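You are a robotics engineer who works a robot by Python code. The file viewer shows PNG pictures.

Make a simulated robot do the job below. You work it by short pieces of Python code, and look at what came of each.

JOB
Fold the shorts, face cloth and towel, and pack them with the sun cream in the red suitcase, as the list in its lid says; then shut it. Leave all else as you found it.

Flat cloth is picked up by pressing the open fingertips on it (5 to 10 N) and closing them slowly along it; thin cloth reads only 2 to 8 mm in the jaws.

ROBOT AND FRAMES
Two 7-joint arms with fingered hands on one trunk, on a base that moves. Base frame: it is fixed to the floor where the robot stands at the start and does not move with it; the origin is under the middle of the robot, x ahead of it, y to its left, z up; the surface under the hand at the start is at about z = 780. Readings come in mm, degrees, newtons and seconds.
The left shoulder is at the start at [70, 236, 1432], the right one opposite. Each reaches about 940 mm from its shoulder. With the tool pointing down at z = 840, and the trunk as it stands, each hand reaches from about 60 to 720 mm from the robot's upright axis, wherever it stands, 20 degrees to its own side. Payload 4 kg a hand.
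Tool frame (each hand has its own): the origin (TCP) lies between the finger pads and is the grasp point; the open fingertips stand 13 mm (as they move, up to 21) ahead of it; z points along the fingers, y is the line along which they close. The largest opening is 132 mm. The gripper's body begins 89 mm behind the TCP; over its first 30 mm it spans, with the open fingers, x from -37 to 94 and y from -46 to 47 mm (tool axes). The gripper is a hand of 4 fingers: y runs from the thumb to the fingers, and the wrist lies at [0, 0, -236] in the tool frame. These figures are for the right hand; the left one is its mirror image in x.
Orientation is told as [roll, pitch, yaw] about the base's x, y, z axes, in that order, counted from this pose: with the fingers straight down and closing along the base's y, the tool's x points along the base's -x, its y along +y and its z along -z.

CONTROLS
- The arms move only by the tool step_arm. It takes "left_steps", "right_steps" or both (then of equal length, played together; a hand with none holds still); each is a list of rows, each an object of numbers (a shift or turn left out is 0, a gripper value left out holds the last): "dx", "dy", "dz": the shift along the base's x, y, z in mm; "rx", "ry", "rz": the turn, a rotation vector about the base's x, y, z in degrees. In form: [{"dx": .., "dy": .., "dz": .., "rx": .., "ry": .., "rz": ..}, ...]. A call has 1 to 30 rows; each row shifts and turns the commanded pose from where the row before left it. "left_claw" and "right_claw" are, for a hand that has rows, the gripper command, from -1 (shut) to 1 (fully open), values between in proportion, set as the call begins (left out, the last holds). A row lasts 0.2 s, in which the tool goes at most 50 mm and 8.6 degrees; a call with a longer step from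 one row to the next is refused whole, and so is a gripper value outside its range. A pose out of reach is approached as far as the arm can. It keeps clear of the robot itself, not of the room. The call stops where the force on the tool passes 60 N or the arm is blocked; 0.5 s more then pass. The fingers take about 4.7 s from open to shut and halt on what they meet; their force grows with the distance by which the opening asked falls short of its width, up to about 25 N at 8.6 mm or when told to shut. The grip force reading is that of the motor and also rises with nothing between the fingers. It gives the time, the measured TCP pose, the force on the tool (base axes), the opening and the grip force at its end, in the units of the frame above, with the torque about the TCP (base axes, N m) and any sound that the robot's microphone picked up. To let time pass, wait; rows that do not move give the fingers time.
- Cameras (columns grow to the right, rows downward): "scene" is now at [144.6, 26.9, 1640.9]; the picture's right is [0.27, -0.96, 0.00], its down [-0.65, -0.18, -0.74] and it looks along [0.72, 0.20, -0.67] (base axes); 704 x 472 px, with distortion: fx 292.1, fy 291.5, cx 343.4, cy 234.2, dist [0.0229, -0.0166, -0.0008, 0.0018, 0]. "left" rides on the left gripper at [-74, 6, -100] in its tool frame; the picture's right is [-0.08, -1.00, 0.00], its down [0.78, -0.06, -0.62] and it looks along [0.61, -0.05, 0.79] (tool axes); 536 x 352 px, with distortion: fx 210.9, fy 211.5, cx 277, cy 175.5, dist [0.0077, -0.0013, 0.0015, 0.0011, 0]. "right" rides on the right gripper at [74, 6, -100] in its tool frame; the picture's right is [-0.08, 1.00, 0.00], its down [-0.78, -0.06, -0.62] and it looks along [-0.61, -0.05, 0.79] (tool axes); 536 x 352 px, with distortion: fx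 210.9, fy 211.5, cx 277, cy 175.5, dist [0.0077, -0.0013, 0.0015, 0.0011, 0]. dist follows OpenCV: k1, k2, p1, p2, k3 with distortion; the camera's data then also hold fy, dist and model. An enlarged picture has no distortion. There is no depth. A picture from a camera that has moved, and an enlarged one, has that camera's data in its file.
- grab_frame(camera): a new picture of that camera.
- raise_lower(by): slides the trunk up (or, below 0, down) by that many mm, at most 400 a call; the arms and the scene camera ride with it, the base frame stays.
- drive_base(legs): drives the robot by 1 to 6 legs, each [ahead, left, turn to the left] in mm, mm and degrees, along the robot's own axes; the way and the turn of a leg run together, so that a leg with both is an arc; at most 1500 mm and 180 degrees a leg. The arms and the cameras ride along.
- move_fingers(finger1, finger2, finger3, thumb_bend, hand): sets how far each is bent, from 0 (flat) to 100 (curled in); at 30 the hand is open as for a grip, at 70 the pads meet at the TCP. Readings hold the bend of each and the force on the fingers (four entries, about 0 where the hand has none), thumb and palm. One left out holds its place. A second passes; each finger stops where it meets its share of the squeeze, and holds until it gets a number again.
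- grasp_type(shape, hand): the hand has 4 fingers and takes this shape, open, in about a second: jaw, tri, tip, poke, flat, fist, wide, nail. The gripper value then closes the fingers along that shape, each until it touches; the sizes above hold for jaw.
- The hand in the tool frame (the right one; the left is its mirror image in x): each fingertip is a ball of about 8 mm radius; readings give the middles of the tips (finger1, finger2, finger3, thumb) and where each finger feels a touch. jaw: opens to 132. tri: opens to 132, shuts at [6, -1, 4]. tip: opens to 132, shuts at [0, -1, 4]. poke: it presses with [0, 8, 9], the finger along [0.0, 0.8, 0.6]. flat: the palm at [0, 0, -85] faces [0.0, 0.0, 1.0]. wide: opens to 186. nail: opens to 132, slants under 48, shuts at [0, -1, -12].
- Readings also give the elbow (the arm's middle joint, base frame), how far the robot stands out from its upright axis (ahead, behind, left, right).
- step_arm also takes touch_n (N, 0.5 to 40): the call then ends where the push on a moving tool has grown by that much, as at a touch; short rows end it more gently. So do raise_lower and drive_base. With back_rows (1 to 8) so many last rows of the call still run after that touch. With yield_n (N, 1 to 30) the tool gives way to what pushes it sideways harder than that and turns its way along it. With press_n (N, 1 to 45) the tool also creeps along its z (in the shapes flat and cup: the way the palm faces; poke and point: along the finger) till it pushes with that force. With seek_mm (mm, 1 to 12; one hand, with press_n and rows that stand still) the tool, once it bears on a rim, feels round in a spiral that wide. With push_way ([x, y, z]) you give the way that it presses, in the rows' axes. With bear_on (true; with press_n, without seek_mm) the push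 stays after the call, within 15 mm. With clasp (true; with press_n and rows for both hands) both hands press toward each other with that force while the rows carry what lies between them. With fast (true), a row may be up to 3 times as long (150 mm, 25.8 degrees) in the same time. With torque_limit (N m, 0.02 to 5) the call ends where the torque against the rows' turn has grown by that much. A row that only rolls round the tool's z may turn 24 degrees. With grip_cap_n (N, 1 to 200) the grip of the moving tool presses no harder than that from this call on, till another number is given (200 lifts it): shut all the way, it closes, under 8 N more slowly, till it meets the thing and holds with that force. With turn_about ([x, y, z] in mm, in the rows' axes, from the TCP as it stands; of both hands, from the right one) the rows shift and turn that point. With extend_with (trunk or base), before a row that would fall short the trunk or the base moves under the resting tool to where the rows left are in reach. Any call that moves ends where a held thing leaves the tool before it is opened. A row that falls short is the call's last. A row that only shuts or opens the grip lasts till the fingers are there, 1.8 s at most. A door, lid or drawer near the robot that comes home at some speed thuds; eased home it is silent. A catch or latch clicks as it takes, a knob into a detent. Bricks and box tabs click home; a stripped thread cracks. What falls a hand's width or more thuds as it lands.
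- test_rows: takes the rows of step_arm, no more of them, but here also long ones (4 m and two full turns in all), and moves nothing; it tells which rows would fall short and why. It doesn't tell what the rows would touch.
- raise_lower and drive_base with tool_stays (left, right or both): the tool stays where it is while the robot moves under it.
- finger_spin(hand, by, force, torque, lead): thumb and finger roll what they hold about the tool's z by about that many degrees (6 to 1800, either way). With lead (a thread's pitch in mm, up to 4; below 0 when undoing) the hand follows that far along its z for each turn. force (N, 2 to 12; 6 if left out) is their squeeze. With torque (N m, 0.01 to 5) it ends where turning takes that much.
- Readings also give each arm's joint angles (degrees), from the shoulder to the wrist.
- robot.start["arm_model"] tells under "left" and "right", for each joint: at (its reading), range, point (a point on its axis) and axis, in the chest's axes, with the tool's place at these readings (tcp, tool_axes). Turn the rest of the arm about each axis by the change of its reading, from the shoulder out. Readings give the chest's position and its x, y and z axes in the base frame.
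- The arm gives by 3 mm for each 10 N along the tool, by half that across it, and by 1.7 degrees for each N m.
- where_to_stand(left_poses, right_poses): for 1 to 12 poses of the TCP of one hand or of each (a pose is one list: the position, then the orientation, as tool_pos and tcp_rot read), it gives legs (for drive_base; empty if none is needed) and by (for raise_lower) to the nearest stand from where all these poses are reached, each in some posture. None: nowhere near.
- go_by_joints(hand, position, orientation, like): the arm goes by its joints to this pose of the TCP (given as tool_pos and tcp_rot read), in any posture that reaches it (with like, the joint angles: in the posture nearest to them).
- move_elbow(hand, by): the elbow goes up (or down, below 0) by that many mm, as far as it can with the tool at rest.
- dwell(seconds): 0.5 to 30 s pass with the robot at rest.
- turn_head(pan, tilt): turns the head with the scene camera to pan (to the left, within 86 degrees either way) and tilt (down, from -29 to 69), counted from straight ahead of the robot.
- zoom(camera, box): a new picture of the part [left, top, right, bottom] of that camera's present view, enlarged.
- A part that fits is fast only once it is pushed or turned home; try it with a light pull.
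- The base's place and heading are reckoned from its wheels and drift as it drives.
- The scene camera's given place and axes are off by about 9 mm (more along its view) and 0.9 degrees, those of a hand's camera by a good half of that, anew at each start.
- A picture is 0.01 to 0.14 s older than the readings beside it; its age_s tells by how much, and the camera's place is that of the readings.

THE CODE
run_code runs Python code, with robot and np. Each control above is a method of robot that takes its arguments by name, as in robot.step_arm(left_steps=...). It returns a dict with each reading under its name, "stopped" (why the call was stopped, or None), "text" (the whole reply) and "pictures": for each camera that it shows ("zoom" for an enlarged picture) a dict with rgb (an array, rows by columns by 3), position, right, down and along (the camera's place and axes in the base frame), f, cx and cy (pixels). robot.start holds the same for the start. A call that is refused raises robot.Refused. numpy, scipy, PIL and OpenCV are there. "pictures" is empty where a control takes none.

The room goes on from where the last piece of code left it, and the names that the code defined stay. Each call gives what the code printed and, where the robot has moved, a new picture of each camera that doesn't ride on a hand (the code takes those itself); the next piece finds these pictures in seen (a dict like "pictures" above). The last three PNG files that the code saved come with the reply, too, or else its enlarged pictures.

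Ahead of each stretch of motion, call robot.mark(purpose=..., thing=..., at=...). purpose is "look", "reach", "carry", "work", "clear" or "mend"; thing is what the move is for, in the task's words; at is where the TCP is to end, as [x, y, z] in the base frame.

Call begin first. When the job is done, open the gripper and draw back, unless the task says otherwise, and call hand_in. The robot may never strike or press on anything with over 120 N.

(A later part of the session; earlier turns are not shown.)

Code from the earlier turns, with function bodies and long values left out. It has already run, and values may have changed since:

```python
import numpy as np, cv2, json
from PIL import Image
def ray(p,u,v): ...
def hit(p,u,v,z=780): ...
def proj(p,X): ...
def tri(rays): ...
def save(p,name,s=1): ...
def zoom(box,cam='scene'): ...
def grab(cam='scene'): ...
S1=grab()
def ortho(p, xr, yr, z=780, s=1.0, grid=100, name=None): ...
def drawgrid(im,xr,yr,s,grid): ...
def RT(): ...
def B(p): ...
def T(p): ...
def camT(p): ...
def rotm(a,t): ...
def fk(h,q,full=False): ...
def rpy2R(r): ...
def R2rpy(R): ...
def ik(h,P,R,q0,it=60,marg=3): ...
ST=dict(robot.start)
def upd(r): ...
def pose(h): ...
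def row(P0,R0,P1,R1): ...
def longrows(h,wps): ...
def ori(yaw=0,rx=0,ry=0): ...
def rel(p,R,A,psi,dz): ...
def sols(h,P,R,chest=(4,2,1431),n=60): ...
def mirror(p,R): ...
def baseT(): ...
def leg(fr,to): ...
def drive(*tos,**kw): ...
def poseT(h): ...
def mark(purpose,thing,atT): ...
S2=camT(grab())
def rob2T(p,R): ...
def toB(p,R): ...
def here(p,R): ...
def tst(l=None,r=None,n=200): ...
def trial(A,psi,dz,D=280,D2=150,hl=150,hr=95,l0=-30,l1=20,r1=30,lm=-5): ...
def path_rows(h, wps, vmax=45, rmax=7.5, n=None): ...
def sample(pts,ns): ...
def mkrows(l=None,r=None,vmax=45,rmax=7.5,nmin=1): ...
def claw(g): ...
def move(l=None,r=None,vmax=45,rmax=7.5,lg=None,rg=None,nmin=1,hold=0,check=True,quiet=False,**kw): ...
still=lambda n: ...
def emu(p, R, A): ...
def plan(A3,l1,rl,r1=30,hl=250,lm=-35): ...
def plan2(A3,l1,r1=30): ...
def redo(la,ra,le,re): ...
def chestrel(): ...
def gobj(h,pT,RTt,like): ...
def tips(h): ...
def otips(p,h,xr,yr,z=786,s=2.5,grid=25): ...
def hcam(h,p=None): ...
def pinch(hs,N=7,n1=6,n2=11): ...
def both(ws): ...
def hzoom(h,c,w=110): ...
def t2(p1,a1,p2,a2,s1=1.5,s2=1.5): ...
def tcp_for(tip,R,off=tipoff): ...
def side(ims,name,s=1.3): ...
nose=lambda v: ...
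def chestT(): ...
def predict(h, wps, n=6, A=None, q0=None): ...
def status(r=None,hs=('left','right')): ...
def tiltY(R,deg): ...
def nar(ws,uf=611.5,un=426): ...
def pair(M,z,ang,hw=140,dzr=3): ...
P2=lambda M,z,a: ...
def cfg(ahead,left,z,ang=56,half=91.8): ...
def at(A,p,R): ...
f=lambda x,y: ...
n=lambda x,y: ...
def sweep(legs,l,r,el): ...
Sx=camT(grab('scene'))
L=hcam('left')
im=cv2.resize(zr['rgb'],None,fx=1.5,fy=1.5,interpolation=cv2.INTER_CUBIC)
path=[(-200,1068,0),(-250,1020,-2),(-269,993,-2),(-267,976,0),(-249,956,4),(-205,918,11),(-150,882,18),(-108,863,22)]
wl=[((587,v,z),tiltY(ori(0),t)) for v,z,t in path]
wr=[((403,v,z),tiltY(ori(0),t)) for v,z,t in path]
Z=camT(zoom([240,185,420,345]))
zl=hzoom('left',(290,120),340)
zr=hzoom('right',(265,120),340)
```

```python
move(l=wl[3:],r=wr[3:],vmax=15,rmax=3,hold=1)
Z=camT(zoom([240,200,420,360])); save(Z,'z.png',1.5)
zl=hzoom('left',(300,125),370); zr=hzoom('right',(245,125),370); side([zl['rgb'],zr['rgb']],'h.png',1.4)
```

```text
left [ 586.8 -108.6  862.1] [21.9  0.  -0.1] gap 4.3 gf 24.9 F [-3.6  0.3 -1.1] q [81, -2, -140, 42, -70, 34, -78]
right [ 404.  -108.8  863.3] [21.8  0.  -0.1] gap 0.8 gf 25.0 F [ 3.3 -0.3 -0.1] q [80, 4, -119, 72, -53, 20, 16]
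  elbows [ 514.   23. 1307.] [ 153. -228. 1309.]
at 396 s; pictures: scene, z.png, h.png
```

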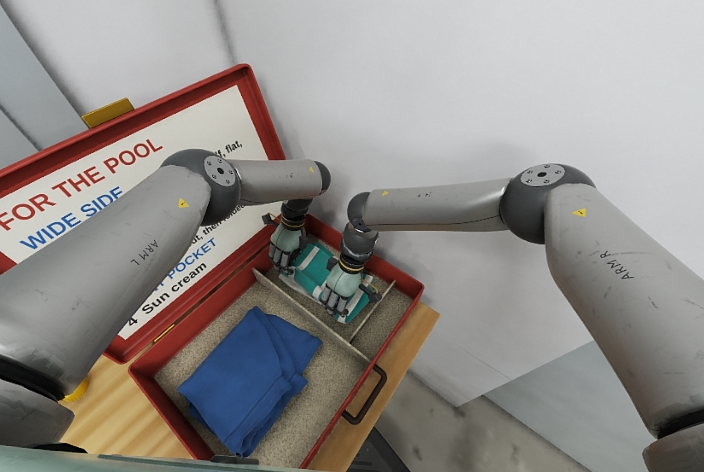

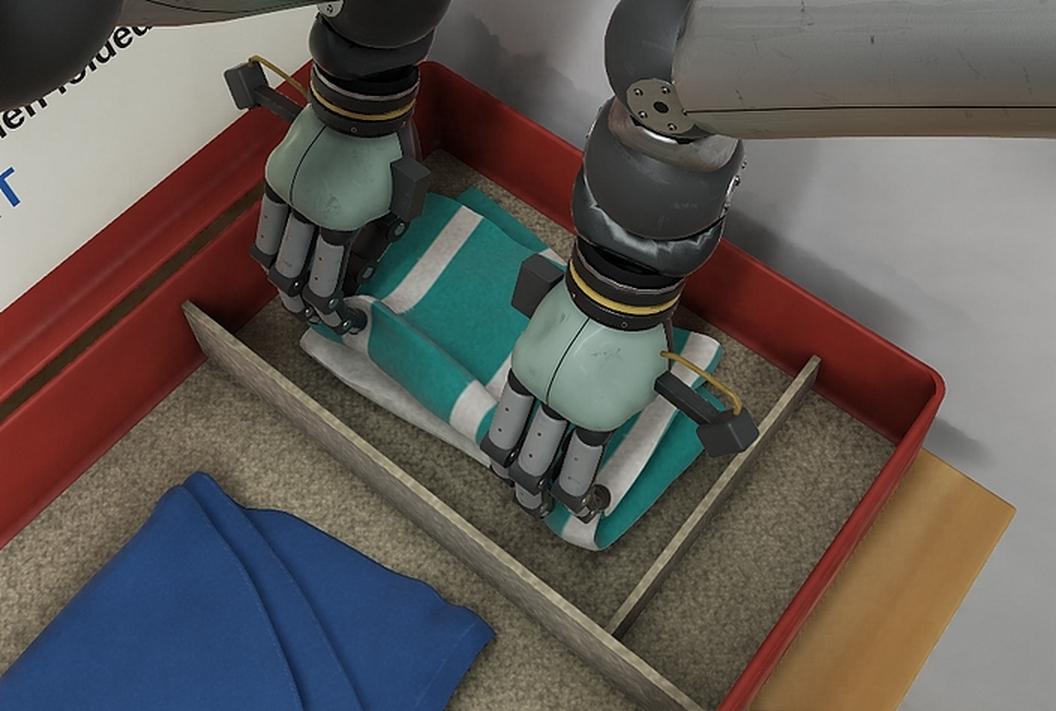

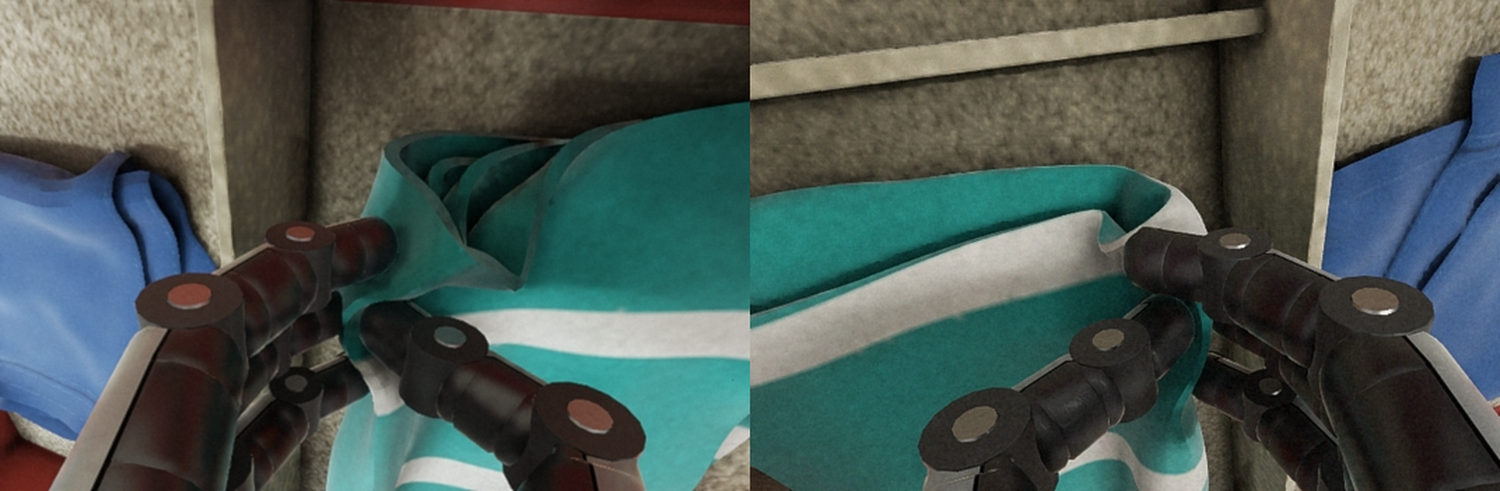

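```python
R24=tiltY(ori(0),24)
mark('clear','towel',(404,-108,855))
move(l=[((585,-106,853),R24)],r=[((405.5,-106,853),R24)],vmax=8)
move(l=[((585,-109,855),R24)],r=[((405.5,-109,855),R24)],nmin=6,lg=36,rg=32)
Z=camT(zoom([240,200,420,360])); save(Z,'z.png',1.5)
zl=hzoom('left',(300,125),370); zr=hzoom('right',(245,125),370); side([zl['rgb'],zr['rgb']],'h.png',1.4)
```

```text
left [ 585.9 -107.5  852.8] [23.8  0.4 -0.1] gap 4.3 gf 25.0 F [-2.   0.6 -1. ] q [75, -7, -145, 27, -74, 41, -86]
right [ 404.7 -105.8  853.2] [23.9  0.1  0.1] gap 0.8 gf 25.7 F [ 2.3 -0.3 -0.1] q [78, 3, -120, 69, -52, 23, 14]
  elbows [ 479.   17. 1271.] [ 158. -223. 1299.]
left [ 584.9 -107.4  856.2] [24.2  0.  -0. ] gap 37.1 gf 0.1 F [-0.   0.3 -0.5] q [76, -7, -145, 29, -74, 41, -85]
right [ 403.8 -108.3  854.2] [24.1  0.2 -0.5] gap 31.6 gf 0.1 F [-0.2  0.1  0.1] q [79, 4, -119, 69, -52, 23, 14]
  elbows [ 481.   16. 1276.] [ 155. -225. 1299.]
at 399 s; pictures: scene, z.png, h.png
```

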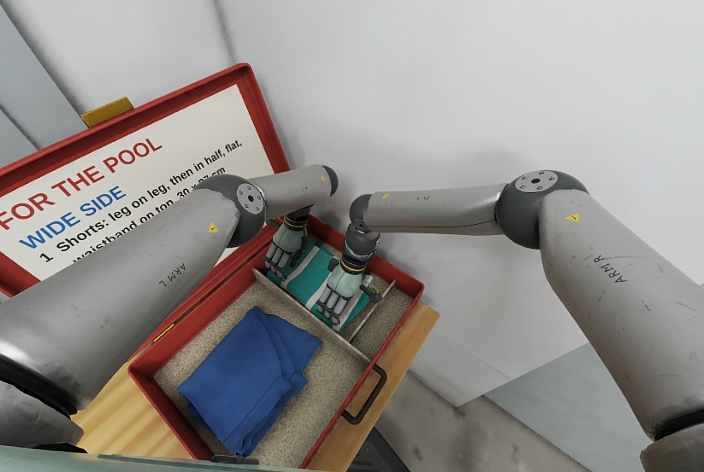

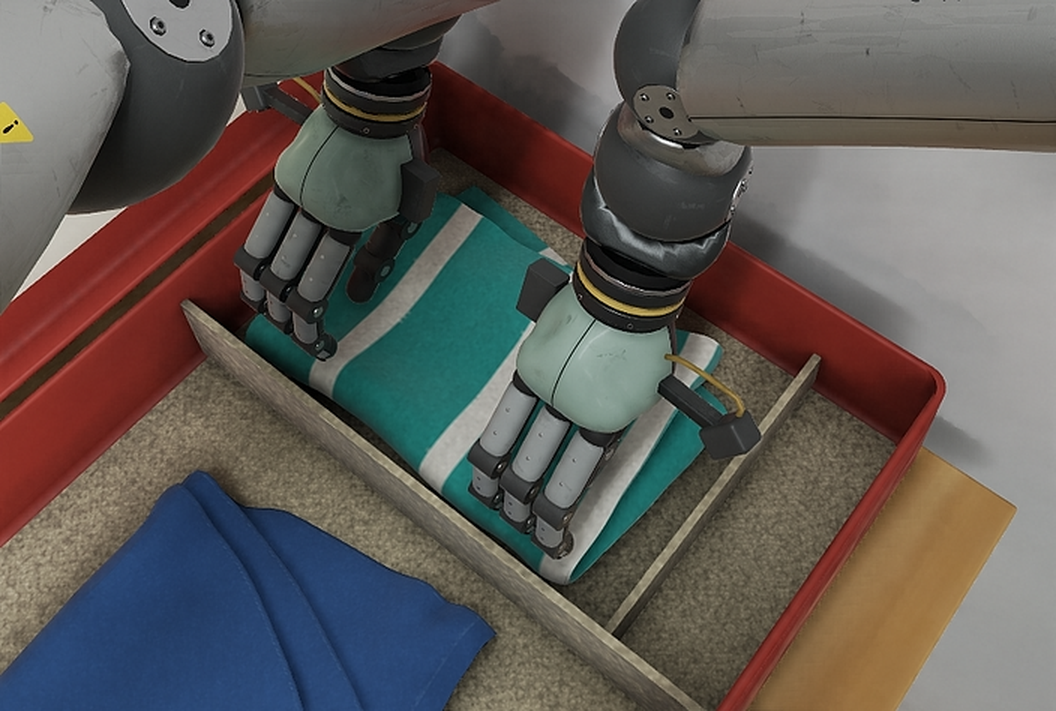

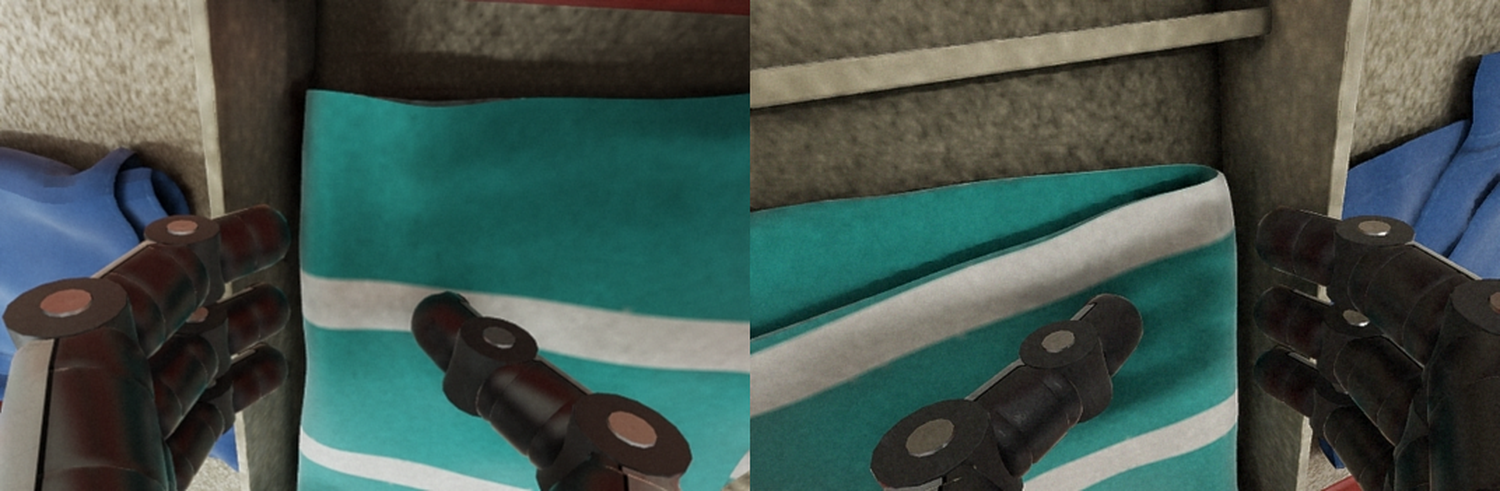

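```python
tin=hit(Sx,107/1.6,616/1.6,822); print('tin top (scene)',tin)
wl=[((578,-110,930),tiltY(ori(0),15)),((520,40,990),ori(15)),((530,330,990),ori(45)),((700,420,960),ori(60)),((785,410,900),ori(60))]
wr=[((398,-110,930),tiltY(ori(0),15)),((300,-120,985),ori(0)),((170,-140,990),ori(0)),((100,-140,990),ori(0)),((60,-140,990),ori(0))]
print(tst([toB(*x) for x in wl],[toB(*x) for x in wr],200))
for h,w in (('left',wl),('right',wr)):
  for x in predict(h,w): print(h,np.round(x[0]),np.round(x[1]),round(x[2],1))
```

```text
tin top (scene) [790.28165449 415.6398315  822.        ]
['left hand would fall short: row 3, 4, 5 (row 3: joint 4 at its end (1 is at the shoulder); short by 157.0 mm and 16.0 degrees; another posture of the arm reaches the last pose; with extend_with the ro', 'right hand would fall short: row 5 (row 5: joint 4, 5 at its end (1 is at the shoulder); short by 14.0 mm and 0.0 degrees; the last pose is in reach with the trunk moved by 50.0 mm; with extend_with t']
left [ 586.   66. 1359.] [  89.   14. -121.   65.  -76.   16.  -74.] 0.0
left [ 687.  249. 1391.] [  95.   49. -112.  126.  -73.   -8.  -35.] 0.0
left [ 531.  608. 1333.] [ 104.  118. -122.  143.  -83.  -15.  -54.] 26.4
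left [ 510.  619. 1330.] [ 104.  123. -116.  114.  -79.  -12.  -73.] 0.0
left [ 585.  566. 1336.] [ 109.  107. -133.   91.  -65.   -6.  -80.] 0.0
right [ 145. -245. 1357.] [  88.    7. -115.   85.  -58.   14.   24.] 0.2
right [  92. -272. 1414.] [  98.   17. -115.  115.  -66.   -3.   41.] 0.0
right [ -32. -298. 1421.] [ 101.   37. -121.  134.  -66.  -10.   37.] 0.0
right [-109. -292. 1416.] [ 103.   50. -126.  143.  -67.  -15.   32.] 0.0
right [-187. -266. 1340.] [ 78.  64. -98. 143. -83. -16.  23.] 10.0
at 399 s; pictures: scene
```

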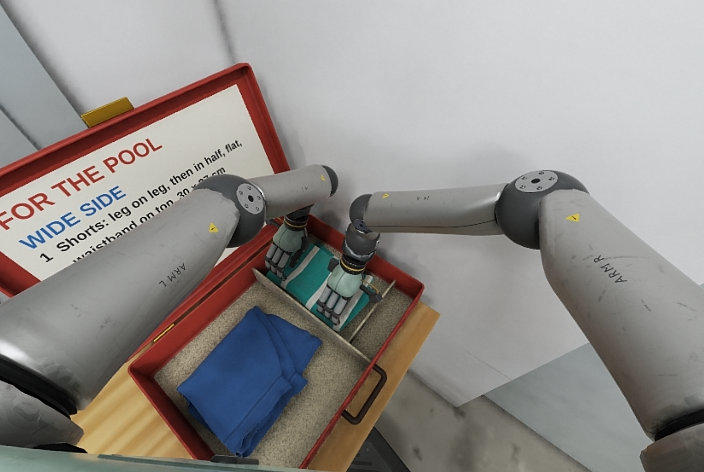

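```python
A=(0,275,-50)
def fromA(A,h,pT,R):  # pose now -> pose after riding to stand A
    u,v,ps=baseT(); p,r=rel(pT,R,(u,v),ps,0); return at(A,p,r)
l0=((575,-112,960),tiltY(ori(0),8)); r0=((395,-112,960),tiltY(ori(0),8))
l1=fromA(A,'left',*l0); r1=fromA(A,'right',*r0); print(np.round(l1[0]),np.round(r1[0]))
wl=[l1,((560,200,960),ori(35)),((640,400,950),ori(55)),((785,412,900),ori(60)),((790,412,815),ori(60)),((780,412,930),ori(60)),((600,400,960),ori(50)),((470,100,960),ori(25)),((297,-180,930),ori(0)),((297,-180,820),ori(0))]
wr=[r1,((200,-130,980),ori(5)),((100,-190,990),ori(5)),((80,-200,990),ori(5))]; wr+= [wr[-1]]*(len(wl)-len(wr))
print(tst([emu(*x,A) for x in wl],[emu(*x,A) for x in wr],200))
for h,w in (('left',wl),('right',wr[:4])):
  for x in predict(h,w,A=A): print(h,np.round(x[0]),np.round(x[1]),round(x[2],1))
```

```text
[496. -33. 960.] [317. -50. 960.]
['every row is in reach']
left [ 519.  187. 1376.] [  91.   22. -114.   77.  -75.    9.  -69.] 0.0
left [ 562.  462. 1377.] [  93.   69. -115.  113.  -69.   -7.  -53.] 0.0
left [ 482.  609. 1368.] [  94.   97. -116.  104.  -69.   -6.  -69.] 0.0
left [ 550.  497. 1356.] [  85.   75. -123.   62.  -56.   16.  -78.] 0.0
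left [ 556.  447. 1303.] [  68.   64. -124.   48.  -41.   25.  -72.] 0.0
left [ 544.  514. 1368.] [  91.   78. -123.   66.  -61.   13.  -79.] 0.0
left [ 462.  629. 1362.] [  98.  102. -117.  113.  -73.   -9.  -70.] 0.0
left [ 572.  337. 1386.] [  94.   49. -117.  116.  -67.   -7.  -40.] 0.0
left [ 388.   67. 1351.] [  87.   -7. -115.   63.  -66.    8.  -57.] 0.2
left [ 341.   63. 1276.] [  74.  -14. -124.   45.  -58.    9.  -64.] 0.0
right [  83. -201. 1384.] [  92.    6. -114.   91.  -62.    9.   30.] 0.0
right [ -20. -256. 1418.] [  99.   25. -119.  113.  -64.   -2.   31.] 0.0
right [-138. -274. 1429.] [ 104.   44. -124.  122.  -64.   -4.   19.] 0.0
right [-162. -274. 1429.] [ 105.   48. -126.  123.  -64.   -4.   16.] 0.0
at 399 s; pictures: scene
```

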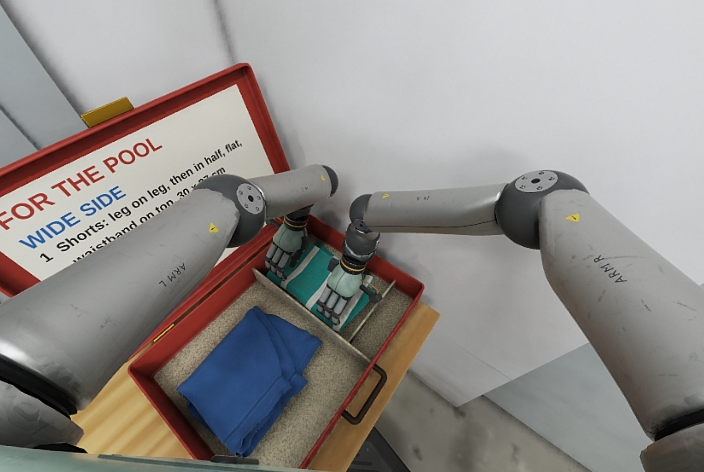

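```python
mark('clear','towel',l0[0])
move(l=[((582,-110,900),tiltY(ori(0),19)),l0],r=[((402,-110,900),tiltY(ori(0),19)),r0],vmax=30,rmax=5)
L1=hcam('left');R1=hcam('right')
mark('reach','sun cream',(790,412,815))
res=drive((0,290,-50))
wl=[((560,200,960),ori(35)),((640,400,950),ori(55)),((770,415,915),ori(60))]
wr=[((200,-120,980),ori(5)),((110,-175,990),ori(5)),((85,-190,990),ori(5))]
move(l=wl,r=wr,vmax=40,rmax=7,lg=86)
Z=camT(zoom([180,190,420,400])); save(Z,'z.png',1.6)
L=hcam('left'); side([L['rgb'],L1['rgb'],R1['rgb']],'h.png',1.2)
```

```text
left [ 574.  -110.3  960.3] [ 8.1 -0.3  0.2] gap 37.1 gf 0.0 F [-0.4 -0.2 -0.2] q [93, 22, -118, 80, -71, 10, -66]
right [ 394.8 -112.7  959.3] [ 8.3 -0.3  0.2] gap 31.6 gf 0.1 F [ 0.   0.1 -0.1] q [91, 7, -114, 92, -62, 7, 30]
  elbows [ 619.  103. 1395.] [ 146. -243. 1387.]
drive [[-105.8, -58.3, 5.4]] -> [  5.5 291.8 -50.1] None
left [770.3 413.4 913.4] [ 0.2 -0.1 59.9] gap 84.2 gf 0.0 F [-0.  -0.2 -0.4] q [90, 79, -123, 70, -58, 10, -75]
right [  85.6 -190.2  989.8] [0. 0. 5.] gap 31.6 gf 0.0 F [-0.3  0.3 -0.1] q [104, 49, -125, 122, -64, -5, 15]
  elbows [ 547.  531. 1367.] [-161. -259. 1428.]
at 406 s; pictures: scene, z.png, h.png
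```

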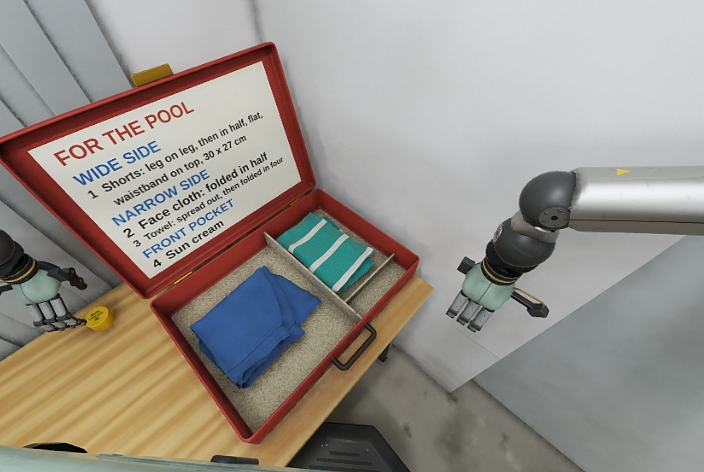

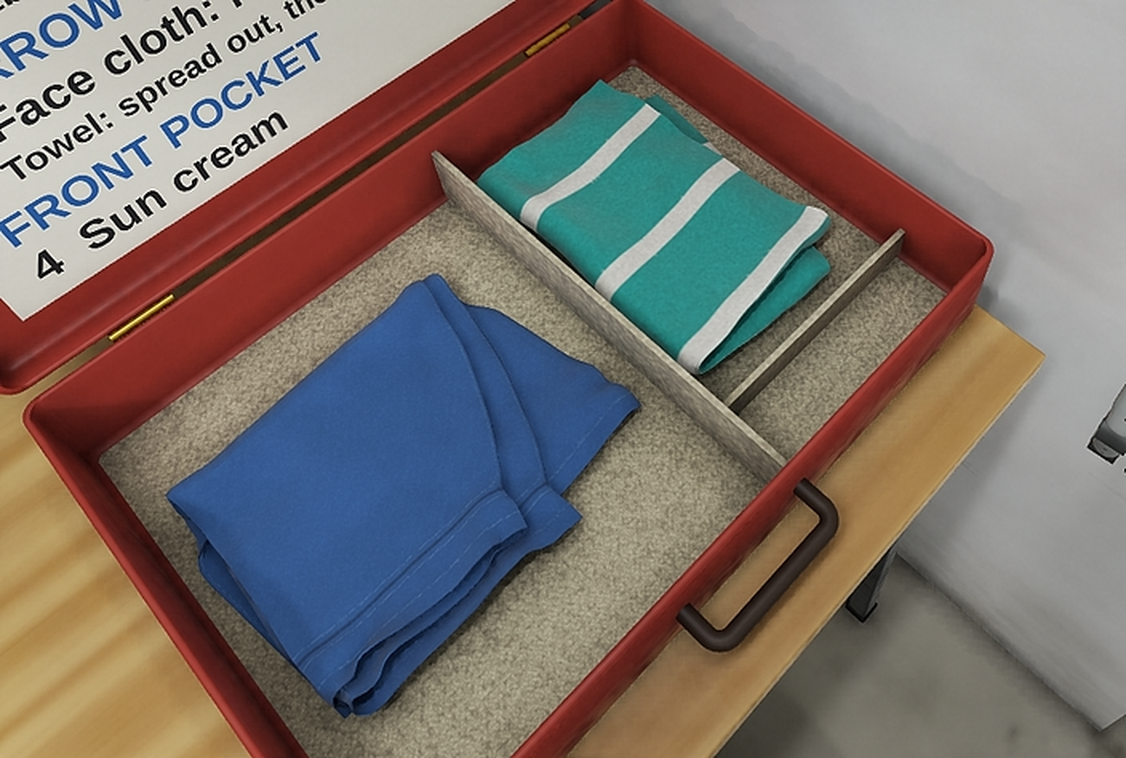

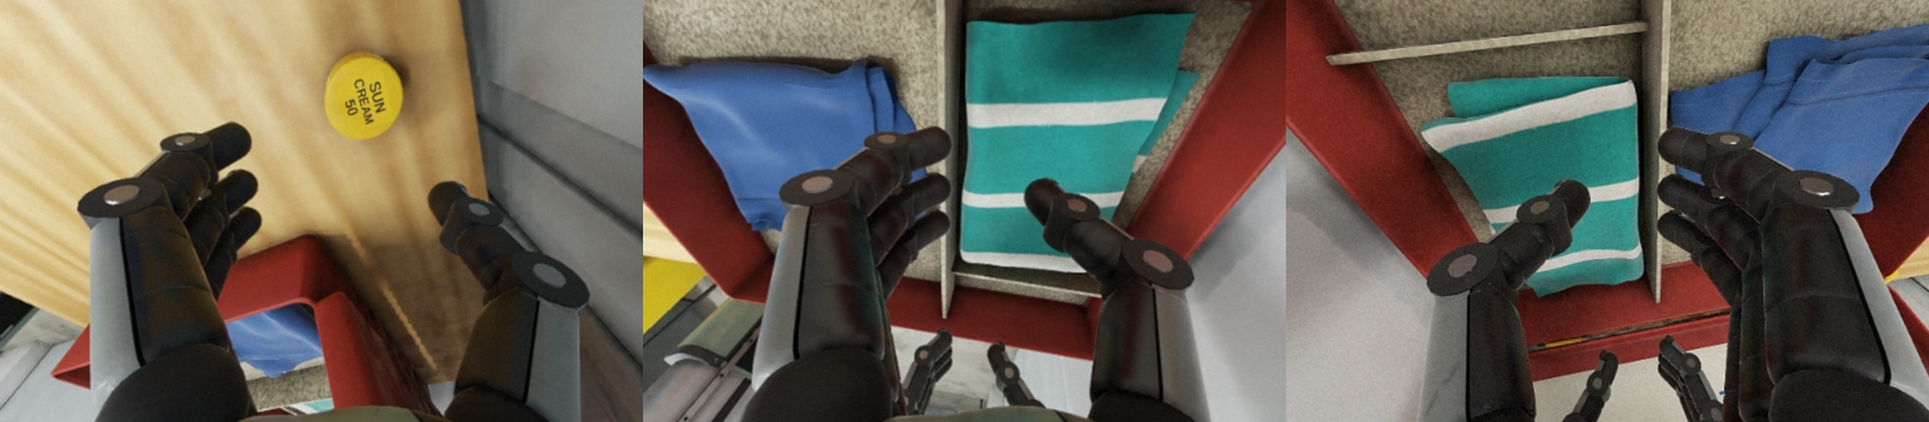

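```python
im=ortho(Z,(230,720),(-340,320),800,1.6,0)
hsv=cv2.cvtColor(im,cv2.COLOR_RGB2HSV)
for nm,m in (('shorts',(hsv[...,0]>100)&(hsv[...,0]<120)&(hsv[...,1]>110)),('towel',(hsv[...,0]>78)&(hsv[...,0]<95)&(hsv[...,1]>110))):
    m=cv2.morphologyEx(m.astype(np.uint8),cv2.MORPH_OPEN,np.ones((3,3)))
    ys,xs=np.nonzero(m); rc=cv2.minAreaRect(np.stack([xs,ys],1).astype(np.float32)); print(nm,np.round(np.array(rc[1])/1.6),round(rc[2],1),'u',720-ys.max()/1.6,720-ys.min()/1.6,'v',320-xs.max()/1.6,320-xs.min()/1.6)
drawgrid(im,(230,720),(-340,320),1.6,50); Image.fromarray(im).save('o.png')
zl=hzoom('left',(302,80),120); Zt=camT(zoom([75,295,125,340]))
side([zl['rgb'],Zt['rgb']],'h.png',1.2)
Image.fromarray(otips(zl,'left',(740,840),(370,470),820,6,25)).save('t.png')
```

```text
shorts [250. 299.] 86.7 u 355.0 607.5 v -30.625 275.0
towel [190. 305.] 0.2 u 356.875 661.25 v -266.875 -76.25
at 406 s; pictures: o.png, h.png, t.png
```

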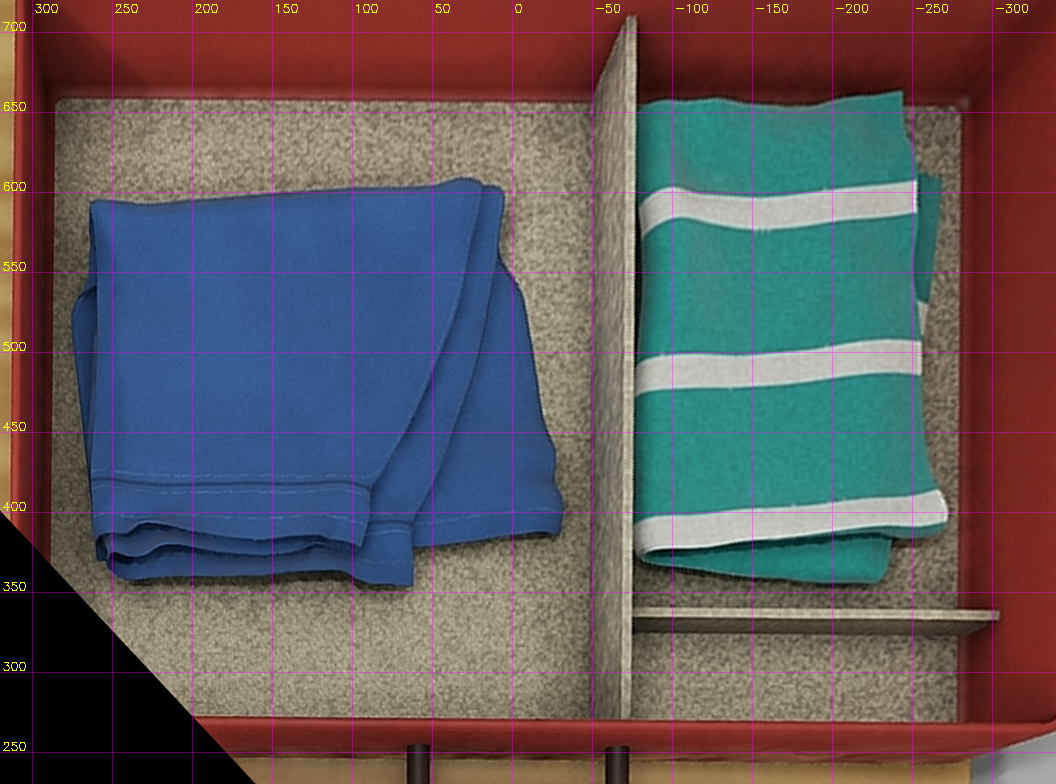

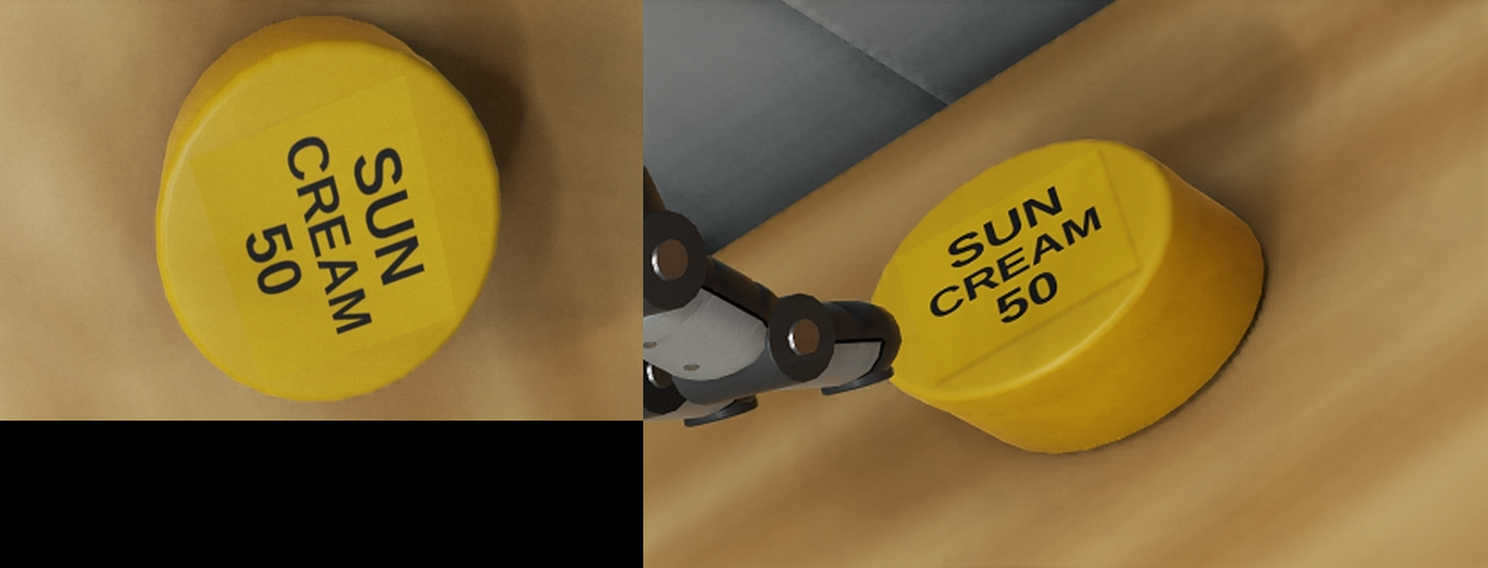

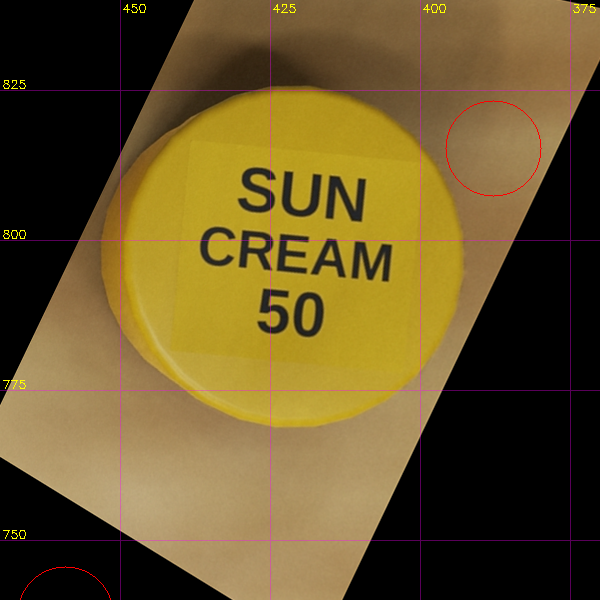

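```python
def lean(yaw,t=8): return rotm([0,0,1],np.radians(yaw))@rotm([0,1,0],np.radians(t))@ori(0)
Rt=lean(60)
mark('reach','sun cream',(797.3,421.6,813))
move(l=[((797.3,421.6,865),Rt),((797.3,421.6,813),Rt)],vmax=22,rmax=5)
r=upd(robot.step_arm(left_steps=still(7),left_claw=-1,grip_cap_n=15)); status(r,['left']); print(ST['left_finger forces'],np.round(tips('left'),1))
zl=hzoom('left',(277,160),330); save(zl,'h.png',1.4)
```

```text
left [797.4 421.4 814.5] [-0.1  8.  60.2] gap 84.2 gf 0.1 F [ 0.2 -0.1 -0.5] q [64, 63, -122, 39, -37, 38, -74]
  elbows [ 557.  457. 1289.] [-161. -259. 1428.]
left [797.4 421.6 814. ] [ 0.   8.  60.2] gap 46.8 gf 15.3 F [ 0.1  0.1 -0.4] q [64, 62, -122, 39, -37, 38, -74]
  elbows [ 557.  456. 1288.] [-161. -259. 1428.]
stopped: None {'left_mean force': [0.11, 0.07, -0.42], 'left_touch': [[-19.0, 18.6, 6.0], [0.0, 27.1, 5.6], [19.2, 20.5, 4.7], [0.0, -32.3, 3.7]], 'right_mean force': [-0.28, 0.2, 0.19]}
[4.8, 4.3, 5.5, 0.1, 14.7, 0.0] [[788.1 452.3 805.5]
 [768.6 437.  808.8]
 [764.3 413.8 811.3]
 [830.5 402.1 811.6]]
at 413 s; pictures: scene, h.png
```

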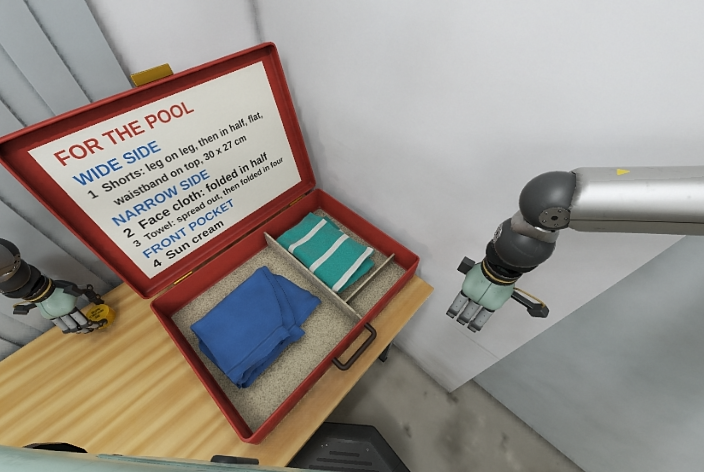

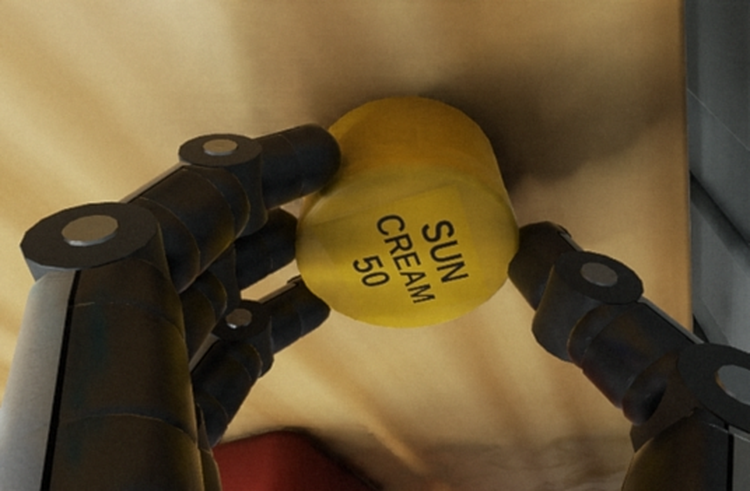

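```python
mark('carry','sun cream',(295,-175,822))
move(l=[((797,422,845),Rt),((765,420,930),Rt),((610,390,970),lean(48)),((530,250,990),lean(25)),((495,120,990),lean(5))],vmax=40,rmax=7)
Lp=hcam('left'); save(Lp,'h.png',2); ortho(Lp,(330,640),(-80,320),795,2.5,25,'o.png');
```

```text
left [495.2 119.1 989.3] [-0.4  8.1  5. ] gap 46.8 gf 15.2 F [ 0.   0.2 -1.6] q [92, 56, -108, 112, -71, 2, -70]
  elbows [ 578.  397. 1382.] [-161. -259. 1429.]
stopped: None {'left_touch': [[-18.7, 18.6, 6.0], [-0.2, 27.0, 5.4], [20.5, 20.4, 4.2], [-0.5, -32.1, 3.8]]}
at 417 s; pictures: scene, h.png, o.png
```

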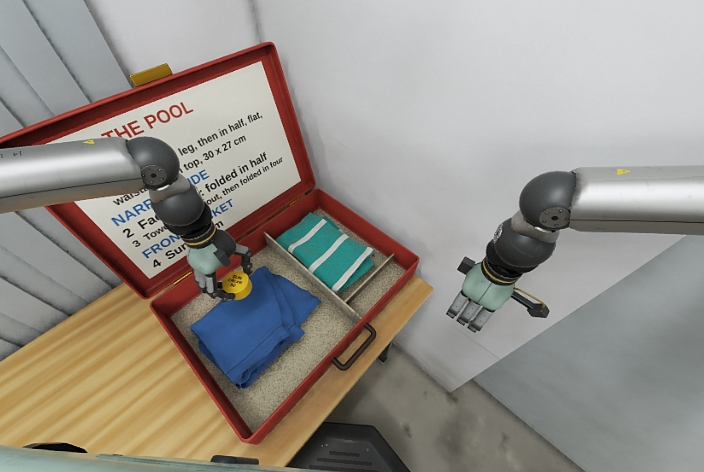

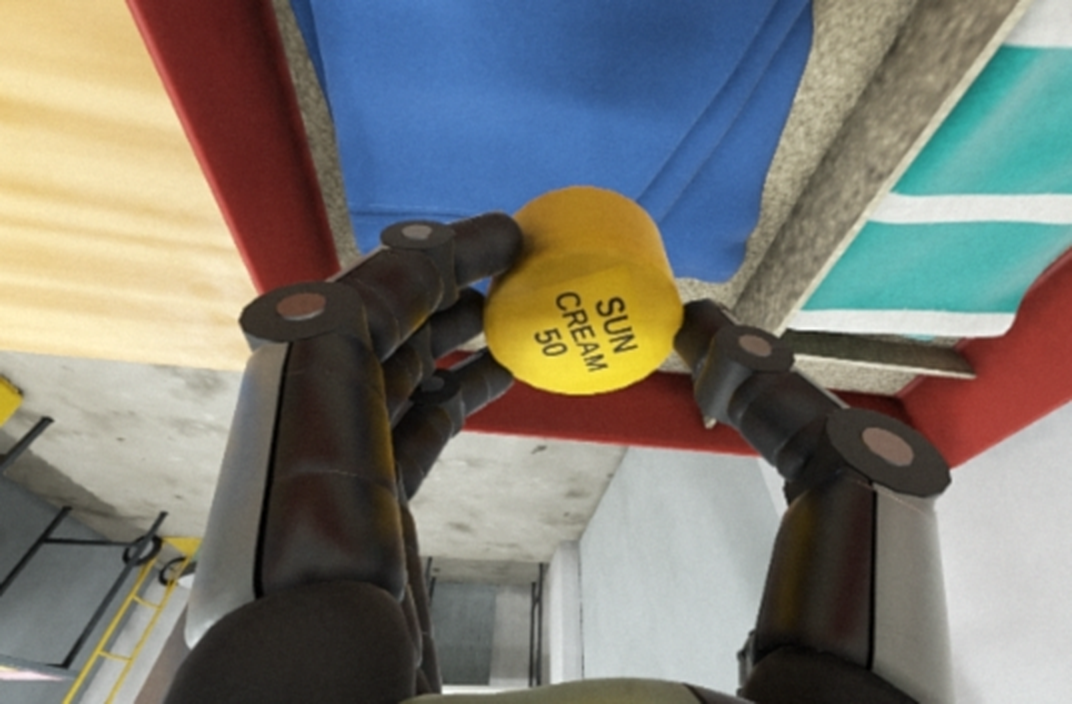

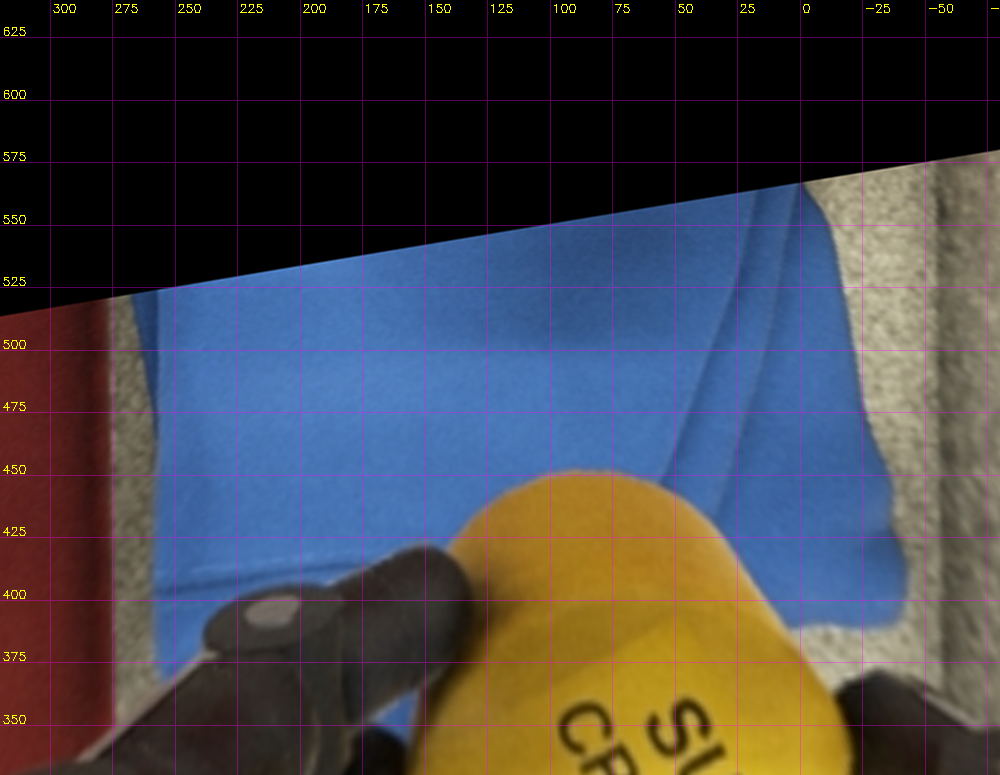

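```python
def blue(im):
    hsv=cv2.cvtColor(im,cv2.COLOR_RGB2HSV)
    m=((hsv[...,0]>100)&(hsv[...,0]<120)&(hsv[...,1]>100)&(hsv[...,2]>25)).astype(np.uint8)
    m=cv2.morphologyEx(m,cv2.MORPH_OPEN,np.ones((3,3)))
    n,lab,st,_=cv2.connectedComponentsWithStats(m); k=1+np.argmax(st[1:,4]); return lab==k
s=3
for z in (795,802,810):
    im=ortho(Z,(330,640),(-80,320),z,s,0); ys,xs=np.nonzero(blue(im)); P=np.stack([640-ys/s,320-xs/s],1)
    out=[]
    for a in range(-2,12,1):
        c,sn=np.cos(np.radians(a)),np.sin(np.radians(a)); out.append((a,int(round(np.ptp(P@[-sn,c]))),int(round(np.ptp(P@[c,sn])))))
    print(z,out)
side([ortho(p if abs(p['along'][1]-0.03)>0.02 else p,(100,1000),(300,1300),783,0.6,100) for p in (S1,S2)],'o.png',1)
```

```text
795 [(-2, 312, 259), (-1, 310, 256), (0, 308, 255), (1, 306, 255), (2, 304, 254), (3, 302, 253), (4, 300, 255), (5, 297, 258), (6, 295, 261), (7, 295, 264), (8, 294, 267), (9, 295, 269), (10, 295, 272), (11, 295, 275)]
802 [(-2, 309, 257), (-1, 307, 254), (0, 305, 253), (1, 303, 252), (2, 301, 252), (3, 299, 251), (4, 297, 252), (5, 295, 256), (6, 293, 259), (7, 292, 261), (8, 292, 264), (9, 292, 267), (10, 292, 270), (11, 293, 272)]
810 [(-2, 306, 254), (-1, 304, 251), (0, 302, 250), (1, 300, 250), (2, 298, 249), (3, 296, 248), (4, 294, 250), (5, 292, 253), (6, 289, 256), (7, 289, 259), (8, 289, 261), (9, 289, 264), (10, 289, 267), (11, 290, 269)]
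at 417 s; pictures: o.png
```

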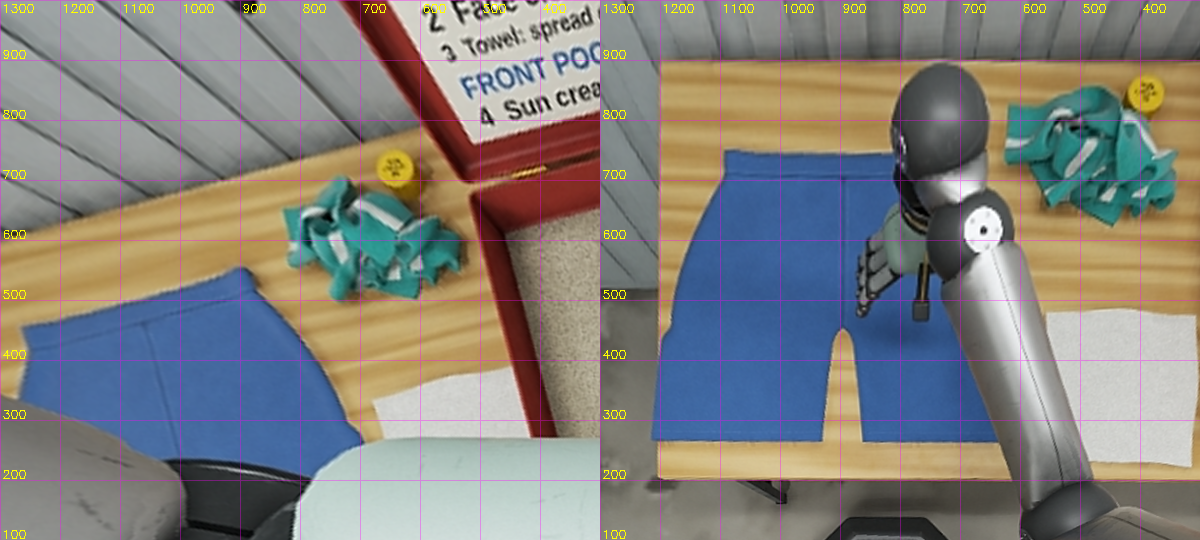

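```python
R0l=lean(0)
w=[((400,-50,975),lean(2)),((312,-165,950),R0l),((297,-175,925),R0l)]
for x in predict('left',w+[((297,-175,822),R0l)]): print(np.round(x[0]),np.round(x[1]),round(x[2],1))
move(l=w,vmax=36)
L=hcam('left'); save(L,'h.png',2)
Z=camT(zoom([300,215,440,345])); save(Z,'z.png',1.3)
side([otips(L,'left',(220,380),(-320,-40),z,3,25) for z in (828,789)],'o.png',1)
```

```text
[ 528.  210. 1366.] [  88.   24. -105.   90.  -70.    5.  -62.] 0.0
[ 421.   99. 1345.] [  85.   -1. -107.   62.  -69.   11.  -65.] 0.0
[ 399.   88. 1329.] [  82.   -5. -109.   57.  -67.   11.  -66.] 0.1
[ 343.   80. 1264.] [  71.  -14. -118.   36.  -59.   15.  -74.] 0.1
left [ 296.2 -174.4  925.7] [ 0.3  7.8 -0. ] gap 46.8 gf 15.4 F [-0.1  0.2 -1.7] q [83, -5, -109, 58, -67, 11, -65]
  elbows [ 402.   90. 1332.] [-160. -259. 1430.]
stopped: None {'left_touch': [[-18.8, 19.2, 5.8], [0.2, 26.8, 4.4], [19.5, 19.5, 5.1], [0.2, -32.0, 3.0]]}
at 421 s; pictures: scene, h.png, z.png, o.png
```

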